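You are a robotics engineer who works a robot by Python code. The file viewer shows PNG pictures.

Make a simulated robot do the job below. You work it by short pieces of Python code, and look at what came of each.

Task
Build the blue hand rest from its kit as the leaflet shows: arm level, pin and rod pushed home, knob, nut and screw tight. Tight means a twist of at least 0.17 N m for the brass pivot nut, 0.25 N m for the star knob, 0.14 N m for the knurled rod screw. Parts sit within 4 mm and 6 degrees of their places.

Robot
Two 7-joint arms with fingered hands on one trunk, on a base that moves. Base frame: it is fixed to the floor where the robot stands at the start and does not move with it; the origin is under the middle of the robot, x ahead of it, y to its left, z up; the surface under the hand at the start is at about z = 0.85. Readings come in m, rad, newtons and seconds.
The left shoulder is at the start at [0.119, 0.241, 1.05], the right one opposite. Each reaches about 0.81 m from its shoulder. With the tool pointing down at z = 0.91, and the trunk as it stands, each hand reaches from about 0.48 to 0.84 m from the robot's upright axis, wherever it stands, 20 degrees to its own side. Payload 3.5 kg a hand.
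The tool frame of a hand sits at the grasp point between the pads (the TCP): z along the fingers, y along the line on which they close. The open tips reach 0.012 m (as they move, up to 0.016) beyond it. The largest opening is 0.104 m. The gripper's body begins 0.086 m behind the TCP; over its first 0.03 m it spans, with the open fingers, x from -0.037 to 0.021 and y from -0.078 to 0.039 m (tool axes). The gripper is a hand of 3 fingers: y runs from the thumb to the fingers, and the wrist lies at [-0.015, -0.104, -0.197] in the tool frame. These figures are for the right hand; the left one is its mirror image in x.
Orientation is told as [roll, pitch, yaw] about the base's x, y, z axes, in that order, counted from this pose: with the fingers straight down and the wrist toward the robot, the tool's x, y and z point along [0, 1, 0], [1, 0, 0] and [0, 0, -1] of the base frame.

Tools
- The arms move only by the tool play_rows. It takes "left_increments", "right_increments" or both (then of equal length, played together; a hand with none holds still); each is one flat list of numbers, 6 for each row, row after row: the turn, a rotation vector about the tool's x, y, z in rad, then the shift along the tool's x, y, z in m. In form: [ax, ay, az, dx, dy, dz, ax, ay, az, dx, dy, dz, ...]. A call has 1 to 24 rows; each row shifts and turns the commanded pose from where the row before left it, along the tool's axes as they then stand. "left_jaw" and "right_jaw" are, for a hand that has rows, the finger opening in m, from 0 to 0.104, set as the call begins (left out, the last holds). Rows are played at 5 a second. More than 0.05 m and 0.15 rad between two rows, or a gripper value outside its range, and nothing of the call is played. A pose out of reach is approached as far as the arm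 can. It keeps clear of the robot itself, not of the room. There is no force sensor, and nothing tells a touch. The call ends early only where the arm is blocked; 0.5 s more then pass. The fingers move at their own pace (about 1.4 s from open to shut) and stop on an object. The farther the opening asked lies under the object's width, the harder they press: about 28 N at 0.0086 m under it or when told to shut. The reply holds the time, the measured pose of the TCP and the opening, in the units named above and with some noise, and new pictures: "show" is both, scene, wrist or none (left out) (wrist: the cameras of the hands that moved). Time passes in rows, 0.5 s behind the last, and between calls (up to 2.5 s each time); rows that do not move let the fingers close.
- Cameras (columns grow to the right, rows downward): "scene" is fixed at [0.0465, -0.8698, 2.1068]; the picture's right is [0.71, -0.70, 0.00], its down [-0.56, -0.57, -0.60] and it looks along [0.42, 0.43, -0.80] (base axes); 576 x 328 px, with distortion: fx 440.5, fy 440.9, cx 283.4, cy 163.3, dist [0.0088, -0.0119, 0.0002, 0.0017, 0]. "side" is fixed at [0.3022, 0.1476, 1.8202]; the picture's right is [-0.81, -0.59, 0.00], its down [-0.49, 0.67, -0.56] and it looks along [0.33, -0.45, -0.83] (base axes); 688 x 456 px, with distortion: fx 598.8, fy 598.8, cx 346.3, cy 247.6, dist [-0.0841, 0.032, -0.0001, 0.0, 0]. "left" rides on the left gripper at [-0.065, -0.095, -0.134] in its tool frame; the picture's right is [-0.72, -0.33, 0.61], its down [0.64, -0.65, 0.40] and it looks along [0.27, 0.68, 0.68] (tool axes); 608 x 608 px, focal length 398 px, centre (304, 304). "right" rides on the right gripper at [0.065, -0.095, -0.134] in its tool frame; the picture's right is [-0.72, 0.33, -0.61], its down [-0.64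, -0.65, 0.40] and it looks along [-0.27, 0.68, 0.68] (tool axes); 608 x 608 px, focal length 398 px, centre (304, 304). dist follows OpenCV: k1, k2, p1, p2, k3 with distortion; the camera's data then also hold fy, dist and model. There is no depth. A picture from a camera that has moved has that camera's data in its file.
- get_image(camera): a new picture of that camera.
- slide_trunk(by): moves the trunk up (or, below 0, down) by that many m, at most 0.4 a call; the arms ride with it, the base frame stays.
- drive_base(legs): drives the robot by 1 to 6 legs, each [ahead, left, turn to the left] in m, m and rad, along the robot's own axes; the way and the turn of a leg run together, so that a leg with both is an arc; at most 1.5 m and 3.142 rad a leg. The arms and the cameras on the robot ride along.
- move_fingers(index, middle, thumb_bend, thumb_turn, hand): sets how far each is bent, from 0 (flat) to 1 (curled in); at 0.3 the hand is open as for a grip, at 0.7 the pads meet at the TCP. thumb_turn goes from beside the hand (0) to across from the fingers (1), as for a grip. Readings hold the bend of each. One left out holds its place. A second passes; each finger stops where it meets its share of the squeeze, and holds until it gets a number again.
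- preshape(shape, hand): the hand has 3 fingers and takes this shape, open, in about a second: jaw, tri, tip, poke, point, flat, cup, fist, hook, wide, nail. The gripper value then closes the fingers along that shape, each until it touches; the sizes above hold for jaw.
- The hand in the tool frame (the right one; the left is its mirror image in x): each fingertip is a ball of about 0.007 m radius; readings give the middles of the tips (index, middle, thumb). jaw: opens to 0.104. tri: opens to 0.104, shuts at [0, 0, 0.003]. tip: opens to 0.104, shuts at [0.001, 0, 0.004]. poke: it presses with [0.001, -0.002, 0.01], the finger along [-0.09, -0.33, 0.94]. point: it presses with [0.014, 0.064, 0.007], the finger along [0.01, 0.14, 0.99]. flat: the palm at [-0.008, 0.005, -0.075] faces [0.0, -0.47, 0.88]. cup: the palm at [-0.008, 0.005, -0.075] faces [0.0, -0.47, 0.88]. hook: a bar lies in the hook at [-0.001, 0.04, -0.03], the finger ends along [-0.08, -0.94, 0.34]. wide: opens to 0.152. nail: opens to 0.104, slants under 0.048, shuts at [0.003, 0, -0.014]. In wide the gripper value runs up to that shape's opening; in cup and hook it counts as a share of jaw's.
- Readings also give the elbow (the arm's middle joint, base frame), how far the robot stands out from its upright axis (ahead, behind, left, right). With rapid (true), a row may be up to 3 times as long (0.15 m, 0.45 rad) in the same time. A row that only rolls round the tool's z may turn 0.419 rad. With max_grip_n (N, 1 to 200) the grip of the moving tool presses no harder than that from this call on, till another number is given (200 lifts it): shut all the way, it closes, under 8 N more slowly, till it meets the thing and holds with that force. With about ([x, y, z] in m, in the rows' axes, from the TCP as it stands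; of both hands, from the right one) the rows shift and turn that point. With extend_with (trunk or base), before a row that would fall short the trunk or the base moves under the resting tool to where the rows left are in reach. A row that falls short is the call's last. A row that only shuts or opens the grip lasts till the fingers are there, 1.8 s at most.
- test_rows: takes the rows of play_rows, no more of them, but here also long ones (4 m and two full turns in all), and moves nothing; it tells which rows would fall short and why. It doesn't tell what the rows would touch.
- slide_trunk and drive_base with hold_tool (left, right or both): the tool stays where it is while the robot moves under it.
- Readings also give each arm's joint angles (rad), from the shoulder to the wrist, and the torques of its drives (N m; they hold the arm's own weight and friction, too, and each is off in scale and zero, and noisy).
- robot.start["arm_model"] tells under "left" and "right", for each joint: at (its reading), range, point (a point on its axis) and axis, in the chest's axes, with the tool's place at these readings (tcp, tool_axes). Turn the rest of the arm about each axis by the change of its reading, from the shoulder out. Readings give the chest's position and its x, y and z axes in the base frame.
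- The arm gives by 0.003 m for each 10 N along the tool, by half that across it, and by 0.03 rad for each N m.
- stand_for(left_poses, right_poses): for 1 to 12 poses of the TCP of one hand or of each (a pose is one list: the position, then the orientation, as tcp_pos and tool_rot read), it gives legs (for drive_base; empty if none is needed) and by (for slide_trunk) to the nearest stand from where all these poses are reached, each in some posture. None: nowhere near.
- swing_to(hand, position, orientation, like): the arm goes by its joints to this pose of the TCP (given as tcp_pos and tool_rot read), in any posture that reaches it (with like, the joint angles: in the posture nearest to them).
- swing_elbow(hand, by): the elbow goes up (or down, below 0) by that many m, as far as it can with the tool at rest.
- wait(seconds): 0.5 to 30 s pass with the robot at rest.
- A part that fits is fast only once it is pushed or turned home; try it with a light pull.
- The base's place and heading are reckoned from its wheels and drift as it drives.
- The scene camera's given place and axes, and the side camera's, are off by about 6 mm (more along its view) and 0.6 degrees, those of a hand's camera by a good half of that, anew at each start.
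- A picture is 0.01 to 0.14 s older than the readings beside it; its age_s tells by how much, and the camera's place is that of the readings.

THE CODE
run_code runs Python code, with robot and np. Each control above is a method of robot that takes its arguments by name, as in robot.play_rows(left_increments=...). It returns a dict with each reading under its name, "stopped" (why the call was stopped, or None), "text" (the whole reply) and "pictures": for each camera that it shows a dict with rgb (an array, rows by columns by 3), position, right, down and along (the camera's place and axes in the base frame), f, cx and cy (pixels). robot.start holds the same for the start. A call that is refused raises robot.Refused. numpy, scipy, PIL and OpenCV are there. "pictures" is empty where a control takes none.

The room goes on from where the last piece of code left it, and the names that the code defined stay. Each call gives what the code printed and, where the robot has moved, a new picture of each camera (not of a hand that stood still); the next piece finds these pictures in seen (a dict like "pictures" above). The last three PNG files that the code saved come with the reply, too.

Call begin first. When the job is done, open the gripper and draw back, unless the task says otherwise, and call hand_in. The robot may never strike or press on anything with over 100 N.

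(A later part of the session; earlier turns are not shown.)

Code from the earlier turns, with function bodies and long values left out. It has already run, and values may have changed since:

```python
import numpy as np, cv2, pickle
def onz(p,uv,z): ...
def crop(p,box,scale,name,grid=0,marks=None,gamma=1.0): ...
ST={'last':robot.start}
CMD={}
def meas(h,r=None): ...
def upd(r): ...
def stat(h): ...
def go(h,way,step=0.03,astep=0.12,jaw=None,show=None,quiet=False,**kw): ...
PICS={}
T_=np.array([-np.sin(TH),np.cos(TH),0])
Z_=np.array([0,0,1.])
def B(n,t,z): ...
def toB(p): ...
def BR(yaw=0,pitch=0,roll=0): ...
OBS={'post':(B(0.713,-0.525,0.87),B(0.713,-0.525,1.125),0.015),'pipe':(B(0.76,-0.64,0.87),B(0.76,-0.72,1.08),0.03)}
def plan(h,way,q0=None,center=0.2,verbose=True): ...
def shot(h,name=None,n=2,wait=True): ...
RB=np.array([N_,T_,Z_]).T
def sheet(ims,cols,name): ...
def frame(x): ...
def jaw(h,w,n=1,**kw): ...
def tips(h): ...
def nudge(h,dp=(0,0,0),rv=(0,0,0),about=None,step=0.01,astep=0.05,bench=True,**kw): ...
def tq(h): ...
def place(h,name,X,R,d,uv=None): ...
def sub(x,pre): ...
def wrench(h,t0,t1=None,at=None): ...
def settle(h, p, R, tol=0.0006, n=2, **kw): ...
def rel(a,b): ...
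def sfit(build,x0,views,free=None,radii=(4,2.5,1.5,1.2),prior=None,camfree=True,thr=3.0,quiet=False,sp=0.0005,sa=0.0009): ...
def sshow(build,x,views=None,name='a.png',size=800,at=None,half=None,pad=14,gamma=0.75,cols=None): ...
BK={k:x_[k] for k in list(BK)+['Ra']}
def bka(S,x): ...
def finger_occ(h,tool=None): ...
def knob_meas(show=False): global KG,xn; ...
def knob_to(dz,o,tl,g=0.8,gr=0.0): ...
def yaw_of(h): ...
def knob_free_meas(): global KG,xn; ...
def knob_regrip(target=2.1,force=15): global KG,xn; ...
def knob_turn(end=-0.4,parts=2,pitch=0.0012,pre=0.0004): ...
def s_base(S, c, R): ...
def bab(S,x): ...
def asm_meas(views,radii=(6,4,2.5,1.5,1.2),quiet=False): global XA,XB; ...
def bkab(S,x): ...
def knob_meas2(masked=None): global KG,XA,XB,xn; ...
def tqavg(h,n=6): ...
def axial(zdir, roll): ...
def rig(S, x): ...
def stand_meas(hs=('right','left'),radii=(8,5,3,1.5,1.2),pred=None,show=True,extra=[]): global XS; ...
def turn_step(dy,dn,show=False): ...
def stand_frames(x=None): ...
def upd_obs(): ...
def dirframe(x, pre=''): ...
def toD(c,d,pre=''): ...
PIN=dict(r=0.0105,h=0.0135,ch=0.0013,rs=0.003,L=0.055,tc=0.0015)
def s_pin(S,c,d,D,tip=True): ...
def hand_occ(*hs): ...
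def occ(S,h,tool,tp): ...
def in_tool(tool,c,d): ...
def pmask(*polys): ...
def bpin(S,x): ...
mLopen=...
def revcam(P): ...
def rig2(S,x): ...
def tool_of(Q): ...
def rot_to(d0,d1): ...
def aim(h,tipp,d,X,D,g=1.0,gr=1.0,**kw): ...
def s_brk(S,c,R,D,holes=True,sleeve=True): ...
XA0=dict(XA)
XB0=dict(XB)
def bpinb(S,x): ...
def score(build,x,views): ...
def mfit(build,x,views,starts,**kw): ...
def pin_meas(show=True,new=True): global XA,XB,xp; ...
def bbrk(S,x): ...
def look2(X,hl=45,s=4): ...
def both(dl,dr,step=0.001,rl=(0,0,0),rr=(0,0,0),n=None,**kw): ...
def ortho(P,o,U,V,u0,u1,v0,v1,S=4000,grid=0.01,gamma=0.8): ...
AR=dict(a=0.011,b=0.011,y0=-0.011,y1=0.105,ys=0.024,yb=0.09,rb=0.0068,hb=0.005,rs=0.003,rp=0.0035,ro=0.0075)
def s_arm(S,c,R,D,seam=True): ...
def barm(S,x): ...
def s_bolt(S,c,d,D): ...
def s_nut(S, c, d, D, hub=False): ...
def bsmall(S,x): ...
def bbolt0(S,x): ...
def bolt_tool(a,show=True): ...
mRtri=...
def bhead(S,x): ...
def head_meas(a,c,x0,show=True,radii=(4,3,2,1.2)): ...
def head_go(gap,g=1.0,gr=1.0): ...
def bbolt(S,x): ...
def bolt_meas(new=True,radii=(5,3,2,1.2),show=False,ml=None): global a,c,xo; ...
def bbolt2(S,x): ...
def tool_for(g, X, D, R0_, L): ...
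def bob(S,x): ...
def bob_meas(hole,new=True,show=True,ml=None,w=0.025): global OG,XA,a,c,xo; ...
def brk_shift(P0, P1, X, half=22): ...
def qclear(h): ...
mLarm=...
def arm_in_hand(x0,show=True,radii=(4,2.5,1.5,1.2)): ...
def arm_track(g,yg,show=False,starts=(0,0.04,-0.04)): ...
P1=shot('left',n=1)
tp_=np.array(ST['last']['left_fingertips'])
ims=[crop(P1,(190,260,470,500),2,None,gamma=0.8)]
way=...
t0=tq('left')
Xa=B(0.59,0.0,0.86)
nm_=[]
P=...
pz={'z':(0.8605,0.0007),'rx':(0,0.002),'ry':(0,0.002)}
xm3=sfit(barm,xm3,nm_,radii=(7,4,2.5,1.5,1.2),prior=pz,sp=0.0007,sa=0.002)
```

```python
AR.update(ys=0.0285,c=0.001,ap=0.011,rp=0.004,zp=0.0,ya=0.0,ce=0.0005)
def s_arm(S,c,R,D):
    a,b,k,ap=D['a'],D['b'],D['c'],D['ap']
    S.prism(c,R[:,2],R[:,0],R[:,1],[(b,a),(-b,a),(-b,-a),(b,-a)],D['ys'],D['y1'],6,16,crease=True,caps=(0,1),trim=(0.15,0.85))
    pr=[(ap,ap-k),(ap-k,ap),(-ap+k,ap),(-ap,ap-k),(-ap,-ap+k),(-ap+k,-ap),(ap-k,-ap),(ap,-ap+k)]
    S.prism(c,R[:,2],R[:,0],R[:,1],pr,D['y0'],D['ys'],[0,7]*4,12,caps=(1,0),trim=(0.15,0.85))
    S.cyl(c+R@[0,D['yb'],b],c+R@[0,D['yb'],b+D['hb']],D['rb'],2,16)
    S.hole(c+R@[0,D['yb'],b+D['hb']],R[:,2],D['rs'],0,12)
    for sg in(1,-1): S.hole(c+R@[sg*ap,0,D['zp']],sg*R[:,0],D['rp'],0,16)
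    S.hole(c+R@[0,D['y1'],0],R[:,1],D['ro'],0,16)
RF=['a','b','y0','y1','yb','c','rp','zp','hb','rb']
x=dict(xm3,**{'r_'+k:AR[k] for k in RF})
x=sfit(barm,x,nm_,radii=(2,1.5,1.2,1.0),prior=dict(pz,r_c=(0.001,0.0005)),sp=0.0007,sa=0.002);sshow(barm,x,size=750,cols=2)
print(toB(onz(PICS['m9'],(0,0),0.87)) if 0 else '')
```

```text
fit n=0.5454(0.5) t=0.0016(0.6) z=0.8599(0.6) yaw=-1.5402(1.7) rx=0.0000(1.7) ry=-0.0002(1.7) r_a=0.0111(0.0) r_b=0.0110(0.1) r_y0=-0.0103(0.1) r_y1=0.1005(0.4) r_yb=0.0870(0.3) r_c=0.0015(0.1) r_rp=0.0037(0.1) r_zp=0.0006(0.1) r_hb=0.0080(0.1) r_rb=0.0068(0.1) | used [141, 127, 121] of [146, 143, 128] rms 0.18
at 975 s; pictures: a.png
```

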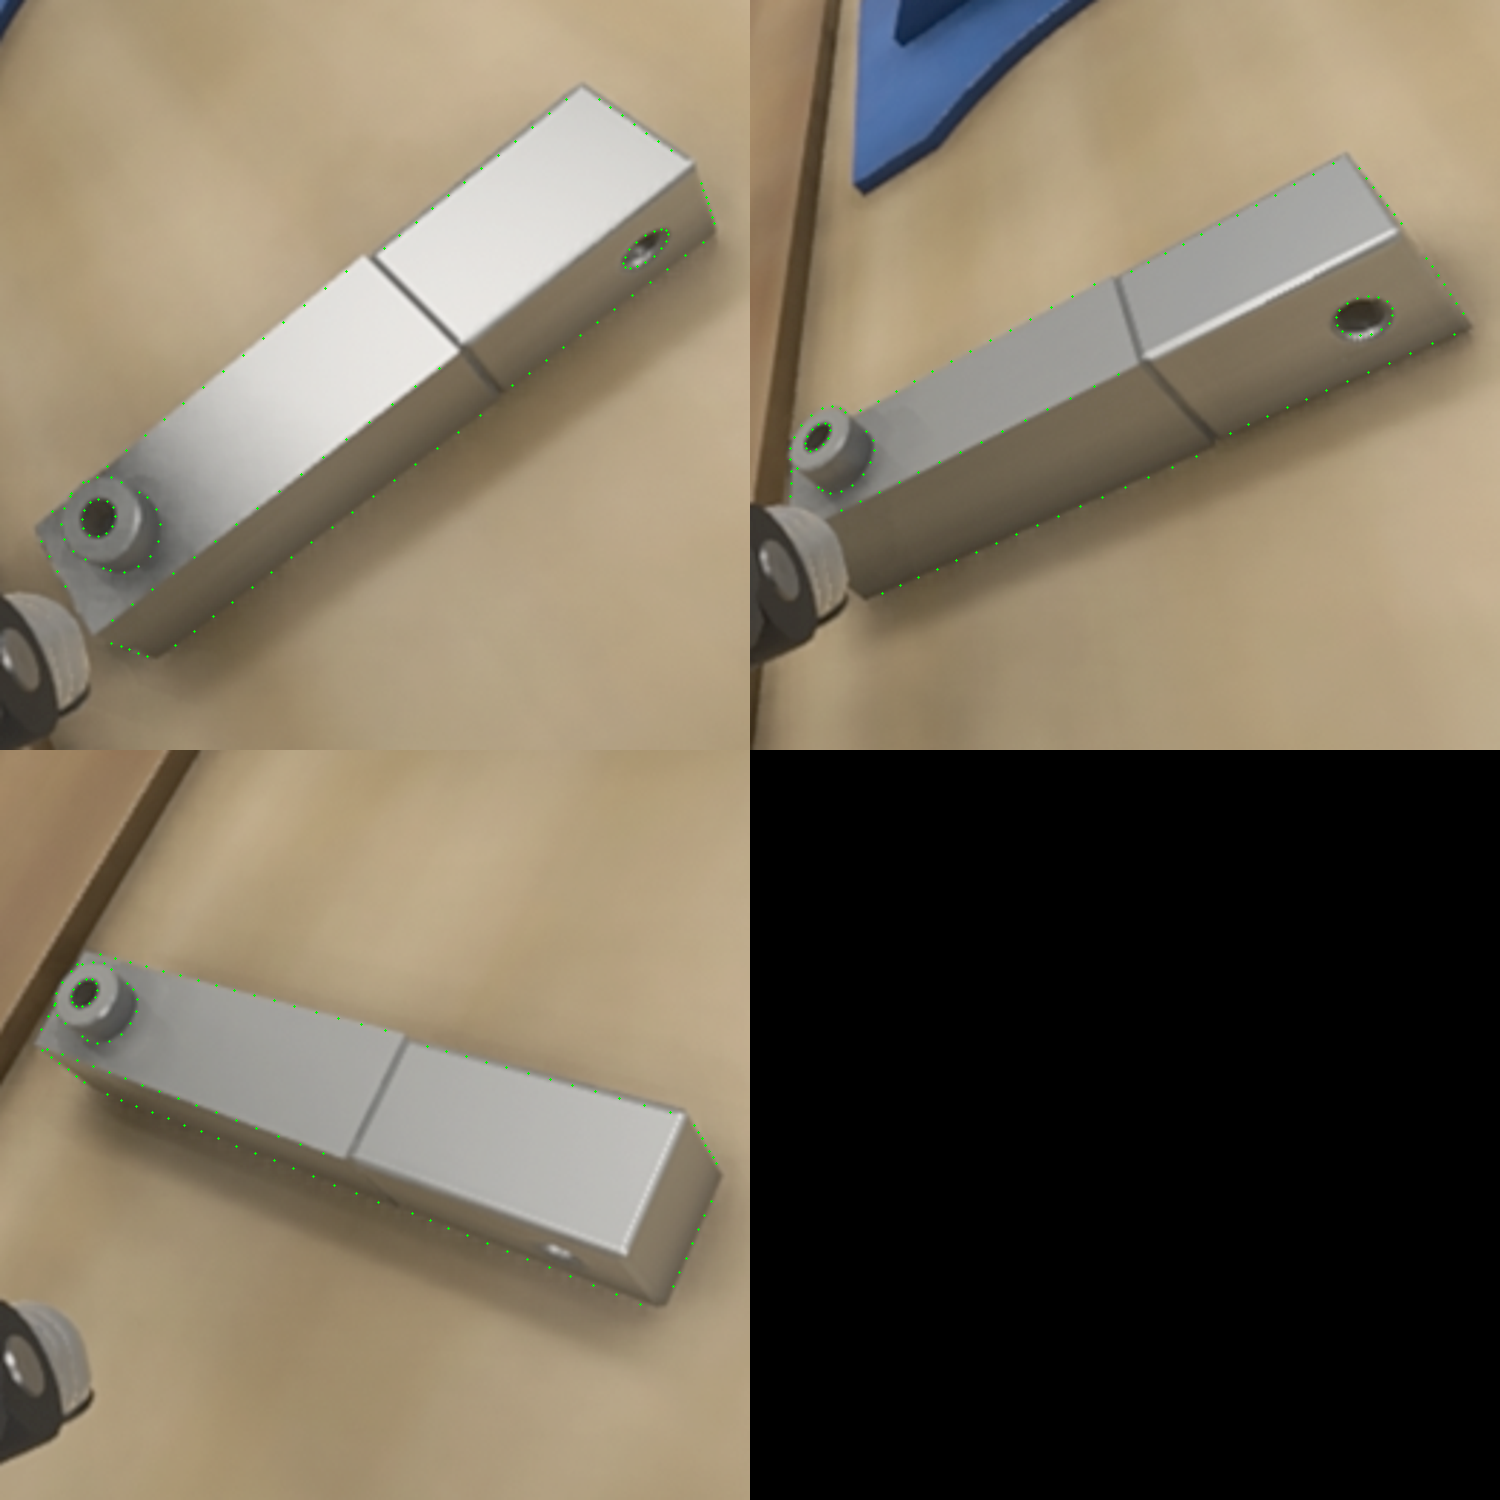

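```python
AR.update(sub(x,'r_'));AR.update(a=0.011,b=0.011,zp=0.0004,c=0.0013);xm3={k:x[k] for k in('n','t','z','yaw','rx','ry')}
CMD['right']=shot('right')['tool']
wr=[(B(0.60,-0.42,1.16),BR(0.3,-0.2)),(B(0.62,-0.33,1.10),axial(T_,1.0)),(B(0.62,-0.29,1.06),axial(T_,1.5))]
plan('right',wr);go('right',wr,quiet=True)
p,R=place('left','',B(0.60,-0.18,1.04),BR(-1.45,-0.6),0.33,(450,300));print(toB(p))
plan('left',[(B(0.62,0.03,1.02),BR(-1.2,-0.2)),(p,R)]);go('left',[(B(0.62,0.03,1.02),BR(-1.2,-0.2)),(p,R)],quiet=True)
a=shot('left','t1l');c=shot('right','t1r',wait=False);a['mask']=mLopen;c['mask']=mRtri
def rig3(S,x):
    rig2(S,x);ca,Ra=frame(sub(x,'a_'));hp=ca+Ra@[-BK['w']-PIN['h'],BK['ya'],BK['za']-0.0004]
    s_pin(S,hp,Ra[:,0],PIN)
    if S.vis and PARKED:
        hb=ca+Ra@[BK['w']+0.019,BK['yc'],BK['zc']-0.001];S.cyl(hb,hb-Ra[:,0]*0.013,0.0095,0,0);S.cyl(hb,hb-Ra[:,0]*0.057,0.004,0,0)
PARKED=True
x0=dict({'a_'+k:v for k,v in XA0.items()},**{'b_'+k:v for k,v in XB0.items()})
sshow(rig3,x0,[a,c],size=800)
```

```text
plan [ 0.6  -0.42  1.16] clear 0.226 cam-post margin 0.03 err 0.0000 [ 1.47  1.32 -1.22  2.33  1.09 -1.1   0.81]
 plan [ 0.62 -0.33  1.1 ] clear 0.168 palm-brk margin 0.24 err 0.0000 [ 0.63  1.05 -0.67  1.88  1.84 -0.85  1.63]
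 plan [ 0.62 -0.29  1.06] clear 0.122 palm-brk margin 0.68 err 0.0000 [ 0.76  0.84 -0.76  1.7   1.82 -1.17  2.01]
[ 0.644  -0.0191  1.1147]
 plan [0.62 0.03 1.02] clear 0.109 palm-bench margin 0.53 err 0.0000 [ 0.97  1.04 -1.04  1.79  1.76 -0.88 -0.72]
 plan [ 0.644 -0.019  1.115] clear 0.186 palm-brk margin 0.72 err 0.0000 [ 0.78  0.68 -0.44  1.55  1.94 -1.28 -1.03]
at 985 s; pictures: scene, right, left, side, a.png
```

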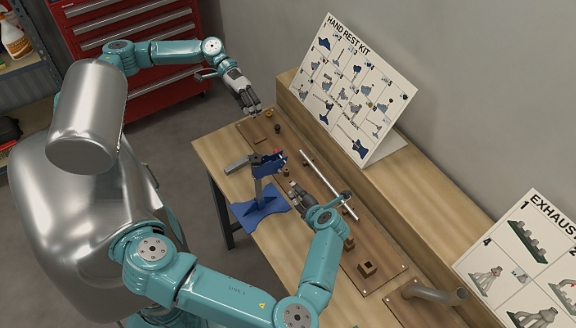

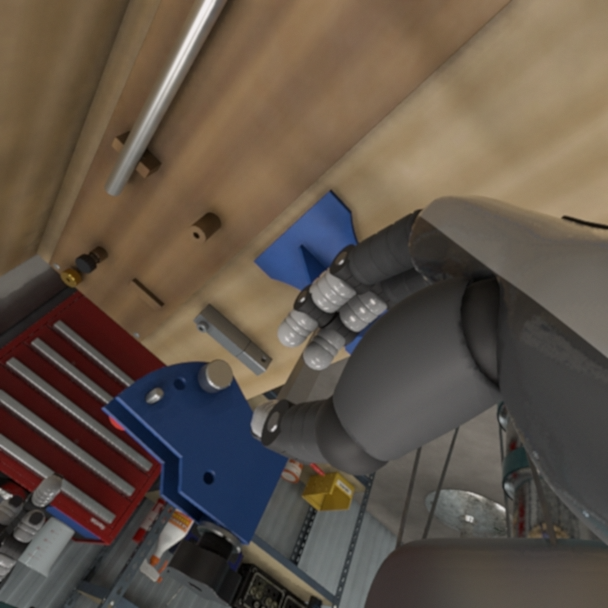

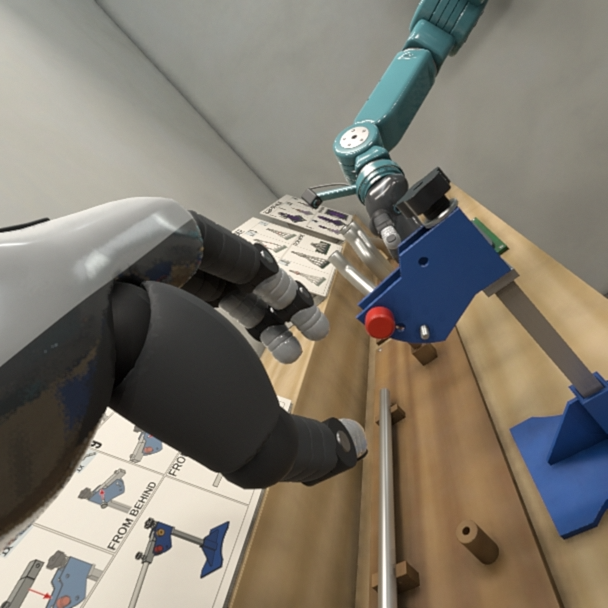

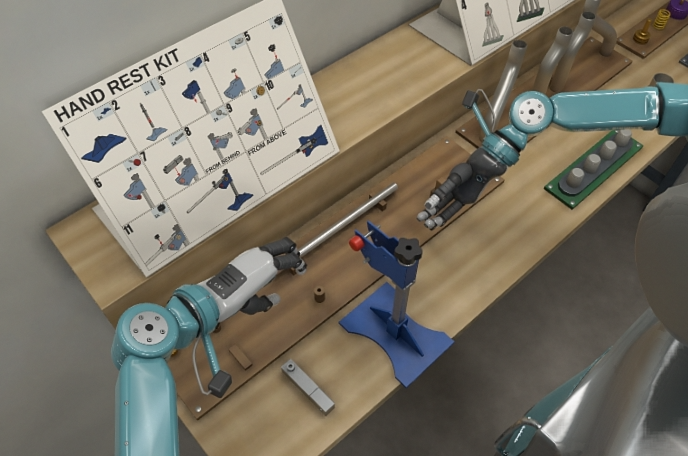

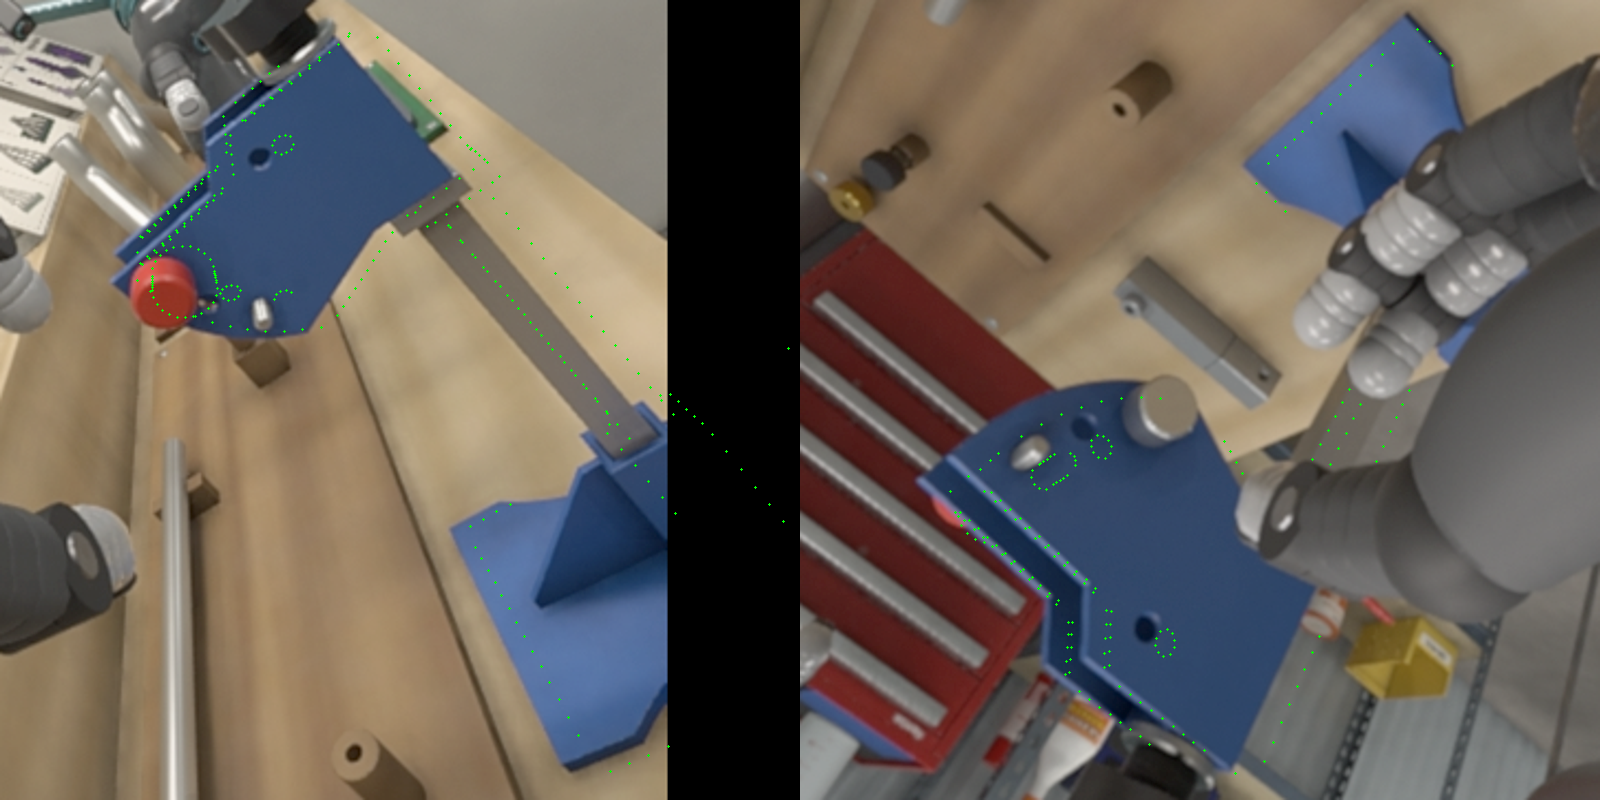

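```python
import inspect
print(a.keys())
print(toB(a['position']),toB(c['position']))
xs=dict(x0); xs['a_n']+=0.0075; xs['b_n']+=0.0075
print(score(rig3,x0,[a,c]),score(rig3,xs,[a,c]))
sshow(rig3,xs,[a,c],'a.png',size=800)
```

```text
dict_keys(['position', 'right', 'down', 'along', 'f', 'cx', 'cy', 'cam', 'rgb', 'tool', 'cmd', 'read', 'mask'])
[0.5663 0.1217 1.1702] [ 0.677  -0.4206  1.1584]
0.13548387096774195 0.32181425485961124
at 985 s; pictures: a.png
```

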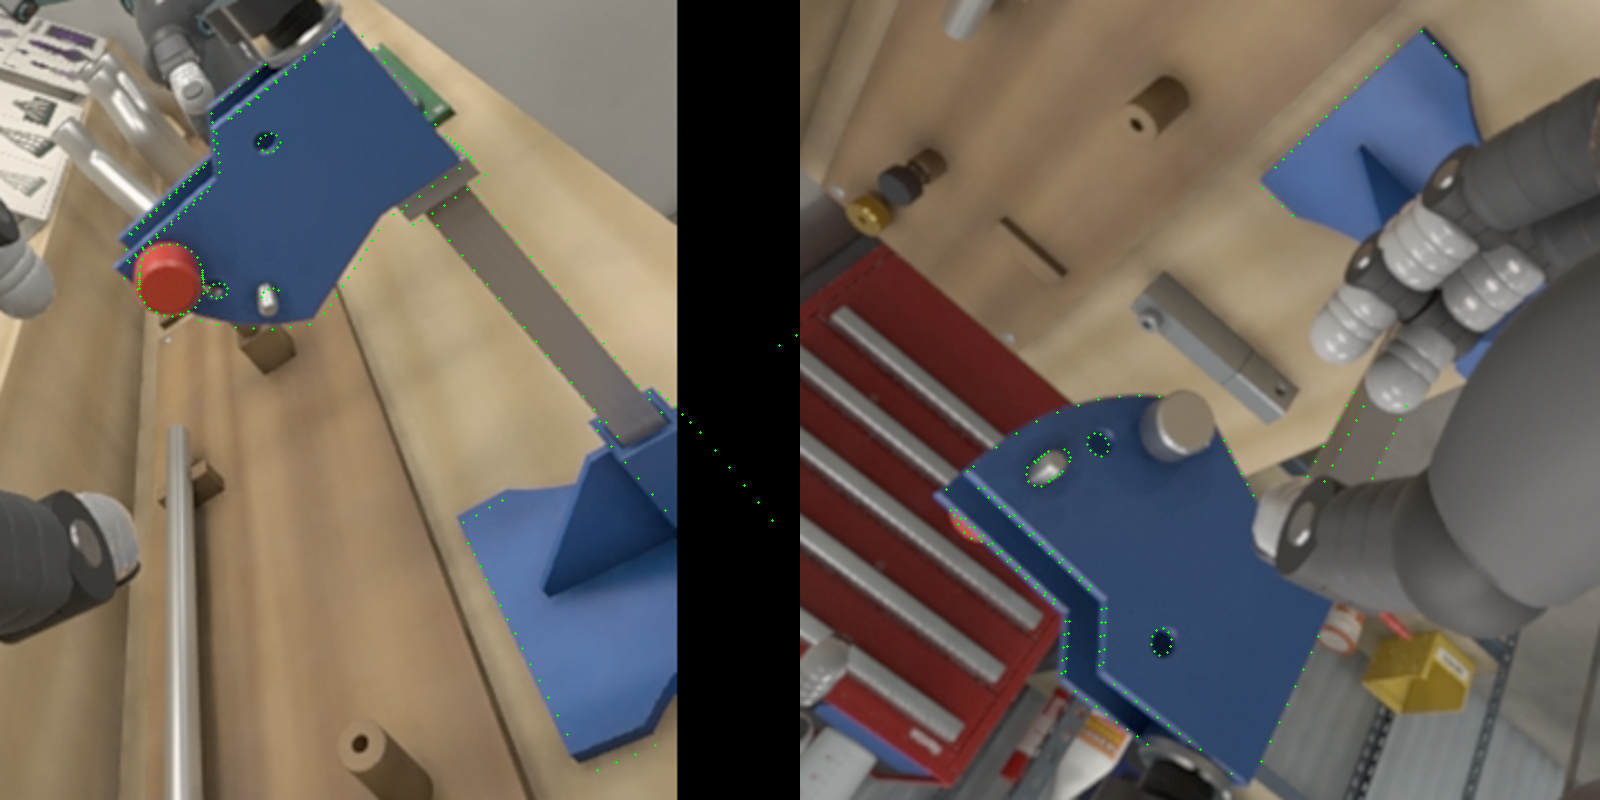

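```python
r=sfit(rig3,xs,[a,c],radii=(8,5,3,2,1.5,1.2))
print(type(r), len(r) if hasattr(r,'__len__') else '')
x1=r[0] if isinstance(r,tuple) else r
print({k:round(float(v),4) for k,v in x1.items()})
print(score(rig3,x1,[a,c]))
sshow(rig3,x1,None,'a.png',size=800)
```

```text
fit a_n=0.5666(0.4) a_t=-0.1824(0.4) a_z=1.0963(0.4) a_yaw=-1.5788(2.0) a_rx=-0.0077(0.9) a_ry=0.0073(2.0) b_n=0.5651(0.4) b_t=-0.1823(0.4) b_z=0.9082(0.5) b_yaw=-1.5574(2.2) | used [218, 164] of [276, 287] rms 0.25
<class 'dict'> 10
{'a_n': 0.5666, 'a_t': -0.1824, 'a_z': 1.0963, 'a_yaw': -1.5788, 'a_rx': -0.0077, 'a_ry': 0.0073, 'b_n': 0.5651, 'b_t': -0.1823, 'b_z': 0.9082, 'b_yaw': -1.5574}
0.5328798185941043
at 985 s; pictures: a.png
```

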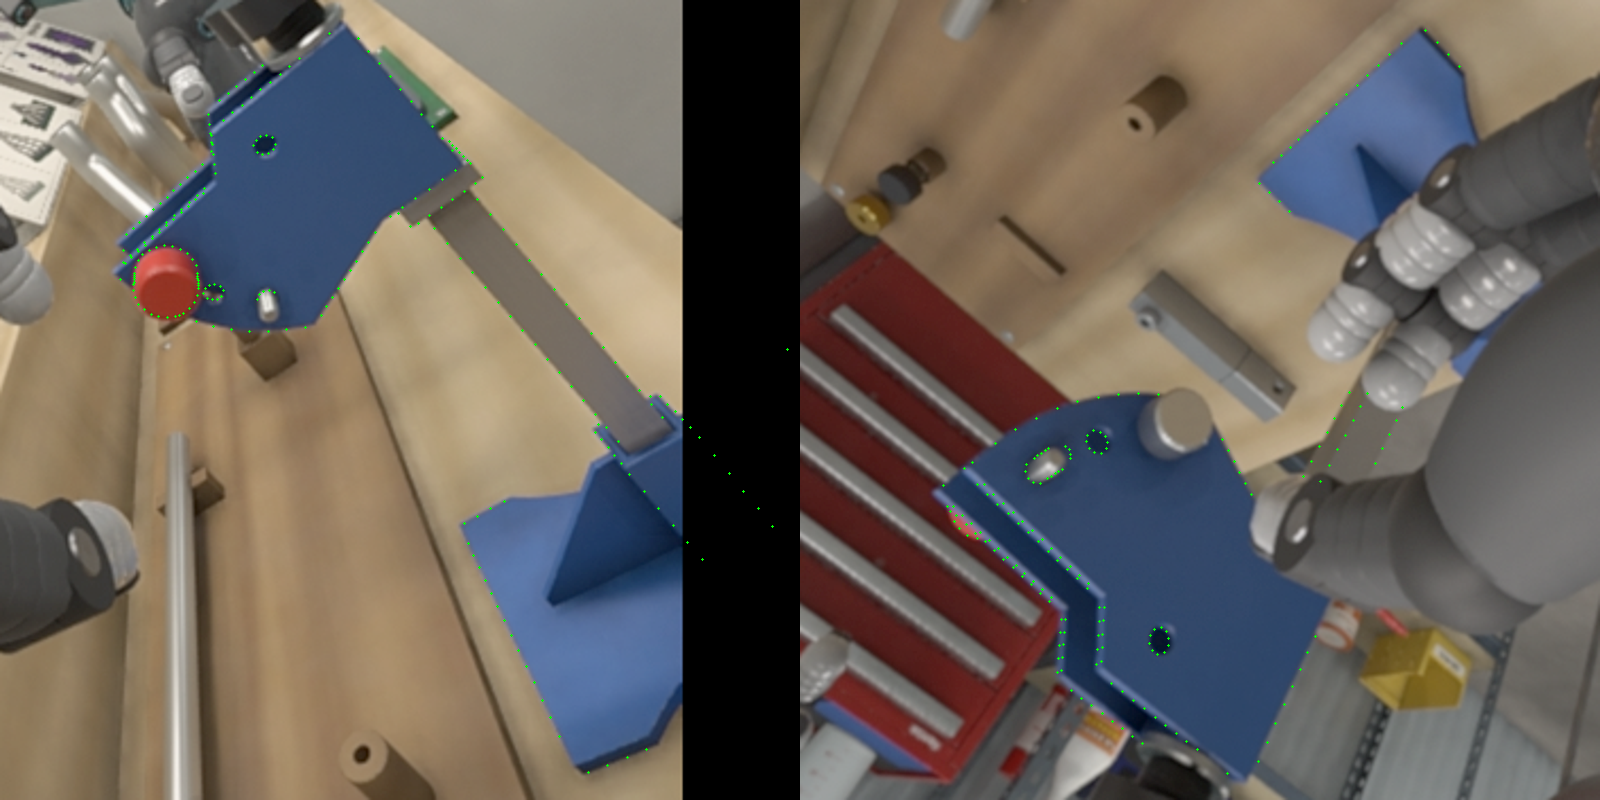

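```python
import dis
x0=dict(x1)
XA=sub(x1,'a_'); XA0=dict(XA); XB=sub(x1,'b_'); XB0=dict(XB)
XS=dict(XB); XS.update(rx=XA['rx'],ry=XA['ry'],pl=XA['yaw']-XB['yaw'],z=XA['z']-0.1884+0.002)
upd_obs(); print(OBS['post'],OBS['brk'])
cm,Rm=frame(xm3)
print(toB(cm), (RB.T@Rm).round(3))
print(tips('left'))
yg=0.051
gp=cm+Rm@np.array([0,yg,0.010])
Rg=BR(xm3['yaw'])
print(toB(gp),(RB.T@Rg).round(3))
way=[(gp+Z_*0.16,BR(xm3['yaw'],-0.2)),(gp+Z_*0.06,Rg),(gp,Rg)]
print(plan('left',way))
stat('left')
```

```text
(array([ 0.5138, -0.2977,  0.8599]), array([ 0.515 , -0.2993,  1.1183]), 0.018) (array([ 0.5148, -0.299 ,  1.0683]), array([ 0.5928, -0.3165,  1.0627]), 0.035)
[0.5454 0.0016 0.8599] [[ 0.031  1.    -0.   ]
 [-1.     0.031  0.   ]
 [ 0.     0.     1.   ]]
tri w 0.0395 [[-0.0086, 0.0271, 0.0036], [0.0092, 0.0266, 0.0038], [0.0001, -0.0278, 0.0023]] [0.55, 0.55, 0.54, 1.0]
None
[0.5964 0.0032 0.8699] [[ 1.     0.031  0.   ]
 [ 0.031 -1.     0.   ]
 [ 0.     0.    -1.   ]]
 plan [0.596 0.003 1.03 ] clear 0.170 palm-brk margin 0.76 err 0.0000 [ 0.89  0.87 -0.82  1.71  1.81 -1.23 -0.97]
 plan [0.596 0.003 0.93 ] clear 0.104 palm-bench margin 0.81 err 0.0000 [ 0.86  0.77 -1.    1.61  1.56 -1.16 -0.97]
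 plan [0.596 0.003 0.87 ] clear 0.044 palm-bench margin 0.89 err 0.0000 [ 0.77  0.7  -1.    1.47  1.53 -1.09 -1.1 ]
[((np.float64(0.17045152766098962), 'palm-brk'), np.float64(0.7605196285123981), np.float64(1.5577486631895501e-07)), ((np.float64(0.10422975310644303), 'palm-bench'), np.float64(0.8111274913431634), np.float64(7.268545345631532e-08)), ((np.float64(0.04422976347850397), 'palm-bench'), np.float64(0.8861287807677851), np.float64(6.808268948915091e-08))]
left t 984.6 p [ 0.6287 -0.1548  1.1148] rpy [ 0.001 -0.598 -1.664] w 0.0395 err mm [3.3 0.  0.1] mrad [ 2. -1. -0.] q [1.199, 0.946, -1.182, 1.543, 2.471, -0.949, -1.302]
at 985 s; pictures: none, as the robot has not moved
```

```python
CMD['left']=shot('left')['tool']
go('left',way[:1],step=0.025)
A1=shot('left','A1')
go('left',[(gp+Z_*0.045,Rg)],step=0.02)
A2=shot('left','A2')
A3=shot('right','A3')
A1['mask']=mLopen; A2['mask']=mLopen; A3['mask']=mRtri
sshow(barm,xm3,[A1,A2,A3],'a.png',size=600)
sheet([A1['rgb'],A2['rgb']],2,'b.png')
```

```text
left t 986.5 p [ 0.5829 -0.1237  1.0294] rpy [ 0.004 -0.205 -1.75 ] w 0.0395 err mm [-0.7 -0.8 -0.5] mrad [-6. -3.  4.] q [1.285, 0.99, -1.408, 1.719, 2.093, -0.942, -1.089]
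left t 988.5 p [ 0.582  -0.1245  0.9144] rpy [ 0.005 -0.002 -1.752] w 0.0395 err mm [-1.6 -1.6 -0.5] mrad [-3. -5.  1.] q [1.204, 0.84, -1.56, 1.59, 1.838, -0.843, -1.031]
Traceback (most recent call last):
  File "code196", line 9, in <module>
    sheet([A1['rgb'],A2['rgb']],2,'b.png')
    ~~~~~^^^^^^^^^^^^^^^^^^^^^^^^^^^^^^^^^
AttributeError: 'numpy.ndarray' object has no attribute 'width'
at 990 s; pictures: scene, left, side, a.png
```

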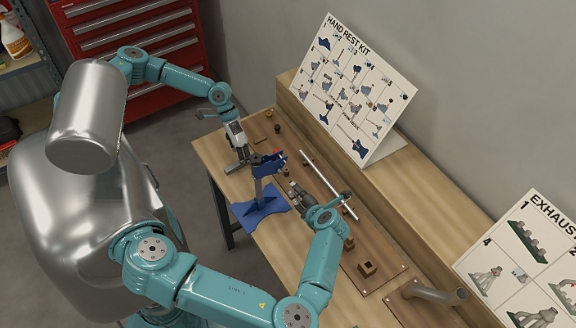

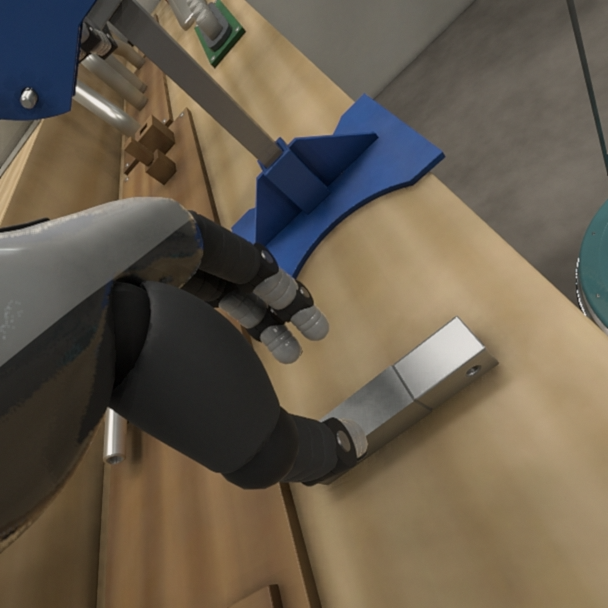

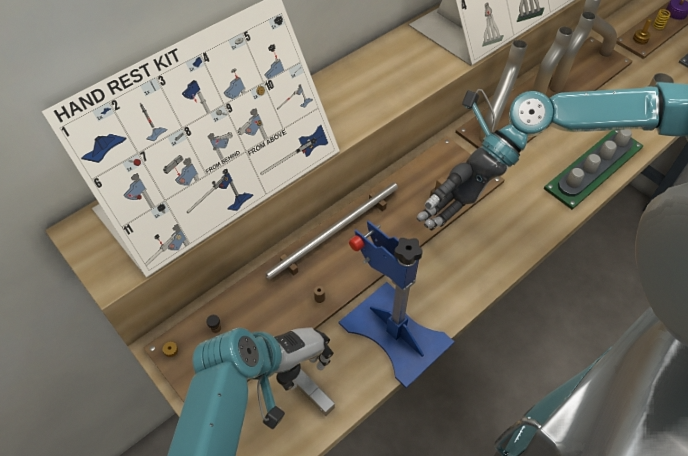

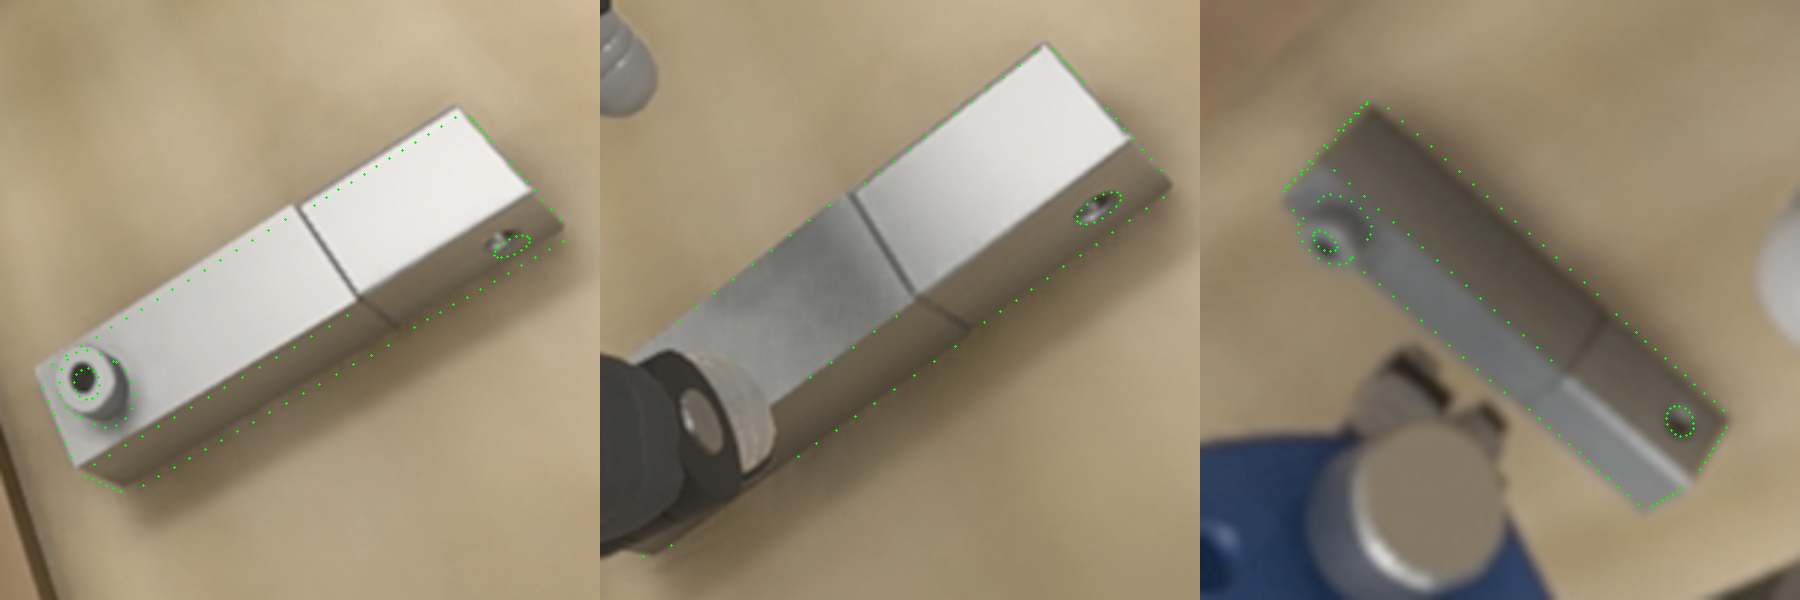

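```python
xm4=sfit(barm,xm3,[A1,A2,A3],free=('n','t','yaw'),radii=(4,2.5,1.5,1.2))
cm,Rm=frame(xm4)
gp=cm+Rm@np.array([0,yg,0.0105]); Rg=BR(xm4['yaw'])
go('left',[(gp+Z_*0.012,Rg)],step=0.01)
go('left',[(gp,Rg)],step=0.004)
settle('left',gp,Rg)
A4=shot('left','A4'); A4['mask']=mLopen
A5=shot('right','A5'); A5['mask']=mRtri
print(tips('left'))
print(toB(A4['tool'][0]),toB(gp))
tq0=tqavg('left'); print(tq0)
sshow(barm,xm4,[A4,A5],'a.png',size=800)
```

```text
fit n=0.5458(0.3) t=0.0008(0.4) yaw=-1.5384(1.0) | used [139, 78, 146] of [146, 145, 155] rms 0.23
left t 990.8 p [ 0.5824 -0.1249  0.8811] rpy [ 0.007 -0.002 -1.752] w 0.0395 err mm [-1.4 -1.2 -1.3] mrad [-3. -7. -1.] q [1.134, 0.798, -1.553, 1.51, 1.838, -0.808, -1.101]
left t 991.8 p [ 0.5824 -0.1239  0.8704] rpy [ 0.007 -0.002 -1.752] w 0.0395 err mm [-1.4 -0.2  0. ] mrad [-3. -7. -1.] q [1.112, 0.782, -1.548, 1.475, 1.841, -0.801, -1.131]
settled [-0.1  0.2 -0.4] [-0.3 -2.3  0.6]
tri w 0.0395 [[-0.0086, 0.0271, 0.0036], [0.0092, 0.0266, 0.0038], [0.0001, -0.0278, 0.0023]] [0.55, 0.55, 0.54, 1.0]
None
[0.5966 0.0027 0.87  ] [0.5968 0.0025 0.8704]
(array([10.9167,  1.9233,  5.5483,  1.5633,  0.415 ,  0.175 , -0.0733]), array([0.0799, 0.1319, 0.1747, 0.1775, 0.0222, 0.0275, 0.018 ]))
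at 997 s; pictures: scene, left, side, a.png
```

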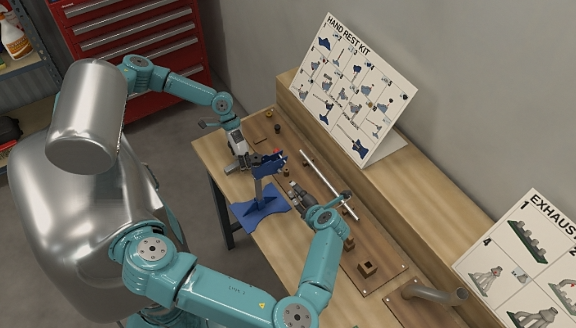

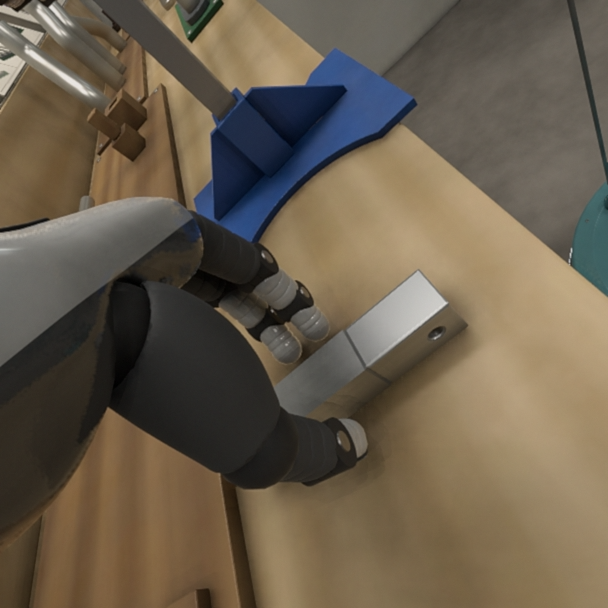

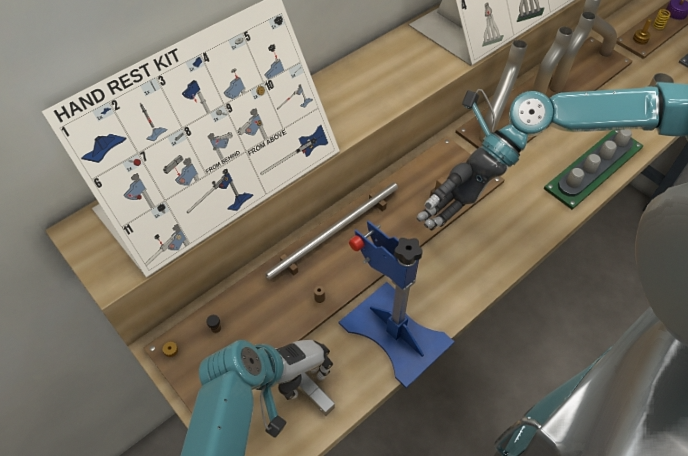

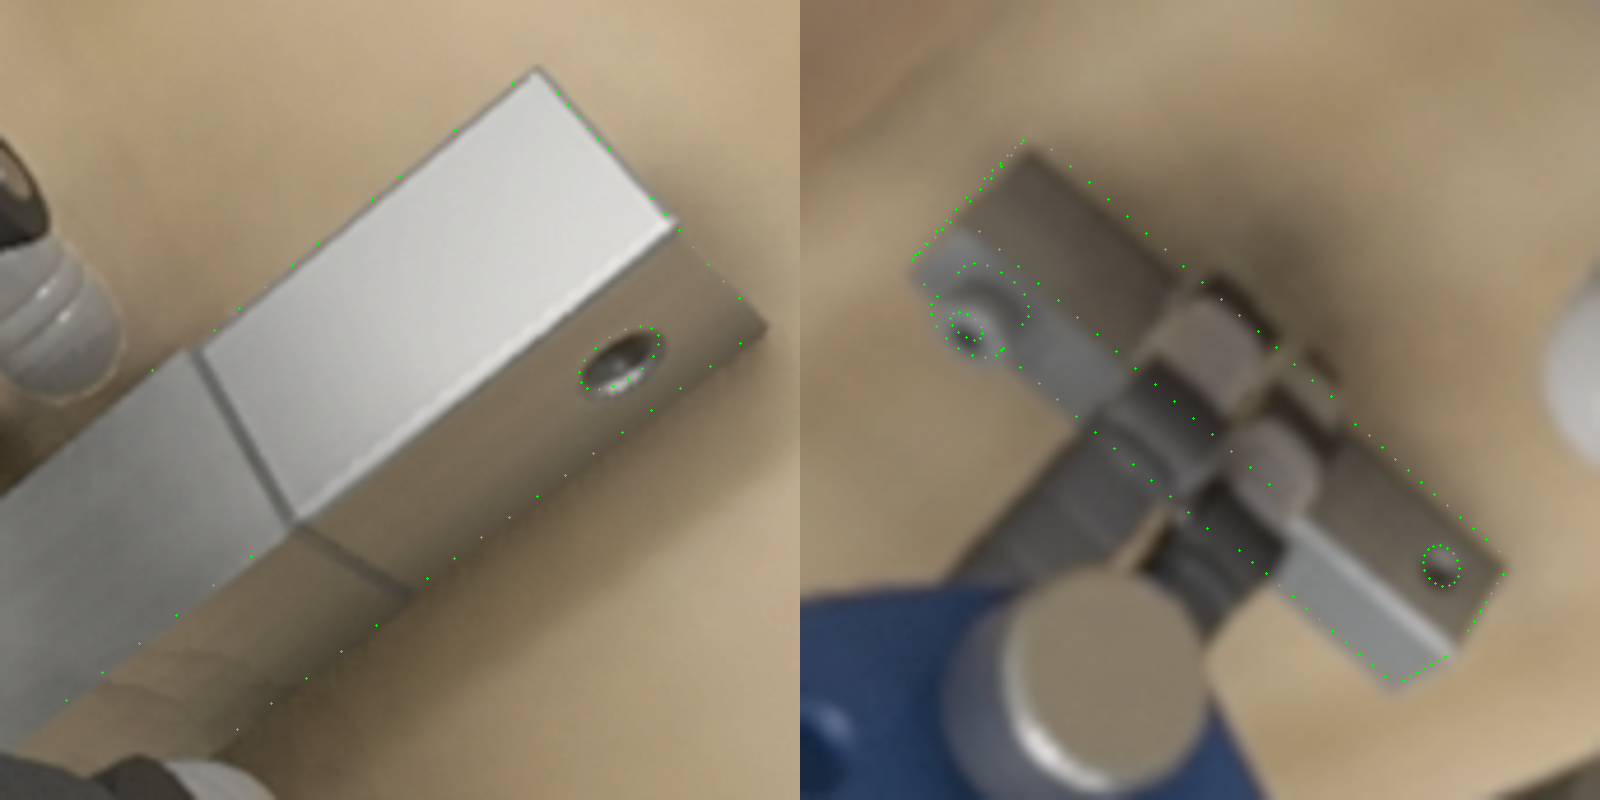

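```python
jaw('left',0.028,2)
jaw('left',0.0,4,max_grip_n=17)
tips('left')
A6=shot('left','A6'); A6['mask']=mLarm
xm5=sfit(barm,xm4,[A6],free=('n','t','yaw','ry'),radii=(4,2.5,1.5,1.2),camfree=False)
g0=rel(A6['tool'],frame(xm5)); print(g0[0]*1000,g0[1].round(3))
nudge('left',(0,0,0.012),step=0.003)
tips('left')
g1=arm_track(g0,yg,show=True)
print(g1)
```

```text
tri w 0.018 [[-0.0075, 0.015, 0.0041], [0.0093, 0.0152, 0.0028], [-0.0001, -0.0156, 0.0036]] [0.64, 0.64, 0.63, 1.0]
fit n=0.5460(0.0) t=0.0011(0.0) yaw=-1.5356(2.8) ry=0.0252(6.5) | used [53] of [144] rms 0.20
[-50.4548   0.2554   9.8649] [[ 0.004  1.    -0.003]
 [ 1.    -0.003  0.025]
 [ 0.025 -0.003 -1.   ]]
left t 1001.3 p [ 0.5836 -0.1227  0.8808] rpy [-0.002  0.    -1.751] w 0.0176 err mm [-1.3 -0.  -1.8] mrad [-3. -3.  0.] q [1.155, 0.796, -1.578, 1.503, 1.855, -0.806, -1.105]
tri w 0.0176 [[-0.0075, 0.015, 0.0041], [0.0093, 0.0152, 0.0028], [-0.0001, -0.0156, 0.0036]] [0.64, 0.64, 0.63, 1.0]
t 1001.8 score 0.94 {'n': 0.5462, 't': 0.0012, 'z': 0.8682, 'rx': 0.0281, 'ry': 0.0173, 'yaw': -1.5516} grip pt [ 0.6  1.4 11.4] y-axis [ 0.999  0.014 -0.03 ] roll 0.016
({'n': np.float64(0.5462257441692775), 't': np.float64(0.001198654479916661), 'z': np.float64(0.868201175806883), 'rx': np.float64(0.028132371146610796), 'ry': np.float64(0.017271926072449525), 'yaw': np.float64(-1.5515768238902694)}, (array([-0.0504,  0.0007,  0.0129]), array([[-0.0132,  0.9995, -0.0297],
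       [ 0.9998,  0.0137,  0.0155],
       [ 0.0159, -0.0295, -0.9994]])))
at 1002 s; pictures: scene, left, side, a.png
```

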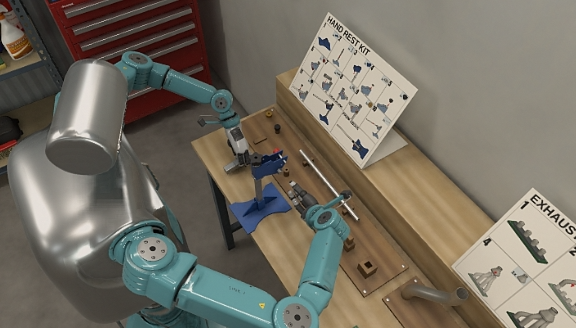

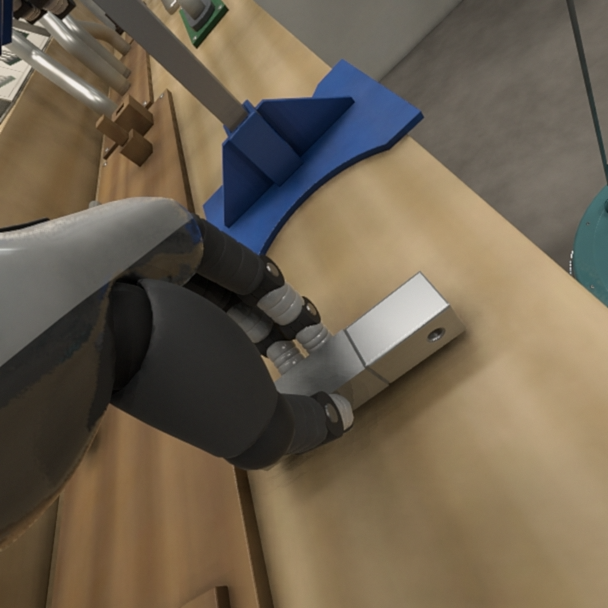

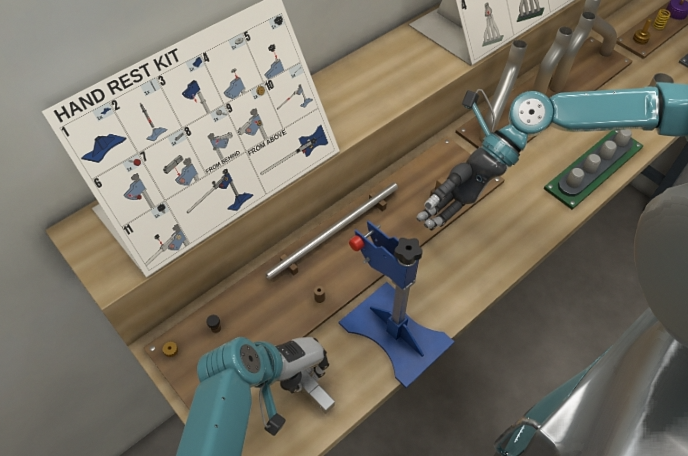

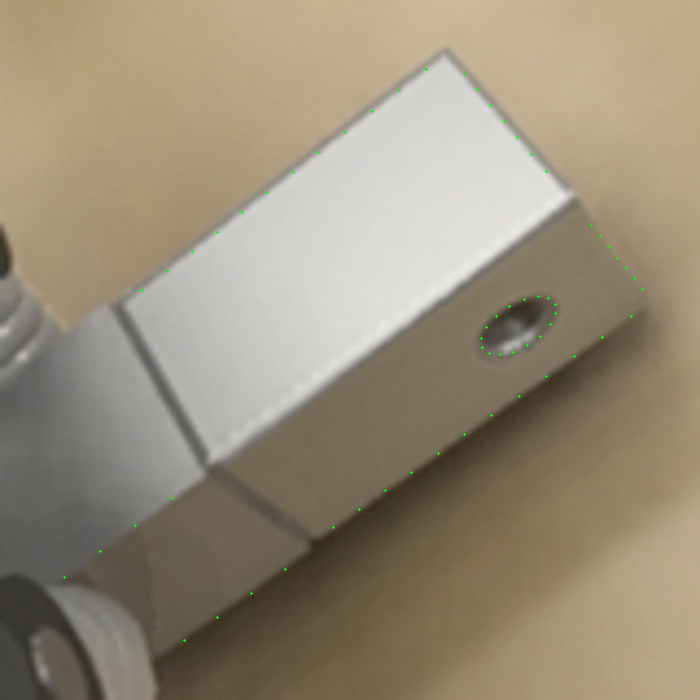

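```python
g=g1[1]
for i in range(3):
    upd(robot.wait(seconds=3))
    xg,g=arm_track(g,yg)
    tips('left')
```

```text
t 1005.3 score 0.92 {'n': 0.5459, 't': 0.0014, 'z': 0.869, 'rx': 0.0352, 'ry': 0.0143, 'yaw': -1.5628} grip pt [ 0.9  1.2 11.1] y-axis [ 0.999  0.025 -0.036] roll 0.014
tri w 0.0177 [[-0.0075, 0.015, 0.0041], [0.0093, 0.0152, 0.0028], [0.0012, -0.0155, 0.0022]] [0.64, 0.64, 0.63, 1.0]
t 1008.8 score 0.75 {'n': 0.5454, 't': 0.0026, 'z': 0.87, 'rx': 0.0262, 'ry': 0.0186, 'yaw': -1.5797} grip pt [ 0.5  0.8 10.5] y-axis [ 0.999  0.042 -0.027] roll 0.018
tri w 0.0174 [[-0.0088, 0.0146, 0.0041], [0.0076, 0.0158, 0.0044], [0.0012, -0.0155, 0.0022]] [0.64, 0.63, 0.63, 1.0]
t 1012.4 score 0.79 {'n': 0.5452, 't': 0.0018, 'z': 0.87, 'rx': 0.0141, 'ry': 0.0187, 'yaw': -1.5733} grip pt [ 0.2  1.2 11.1] y-axis [ 0.999  0.035 -0.015] roll 0.019
tri w 0.0174 [[-0.0088, 0.0146, 0.0041], [0.0093, 0.0164, 0.003], [-0.0003, -0.0158, 0.0033]] [0.64, 0.64, 0.63, 1.0]
at 1012 s; pictures: scene, side
```

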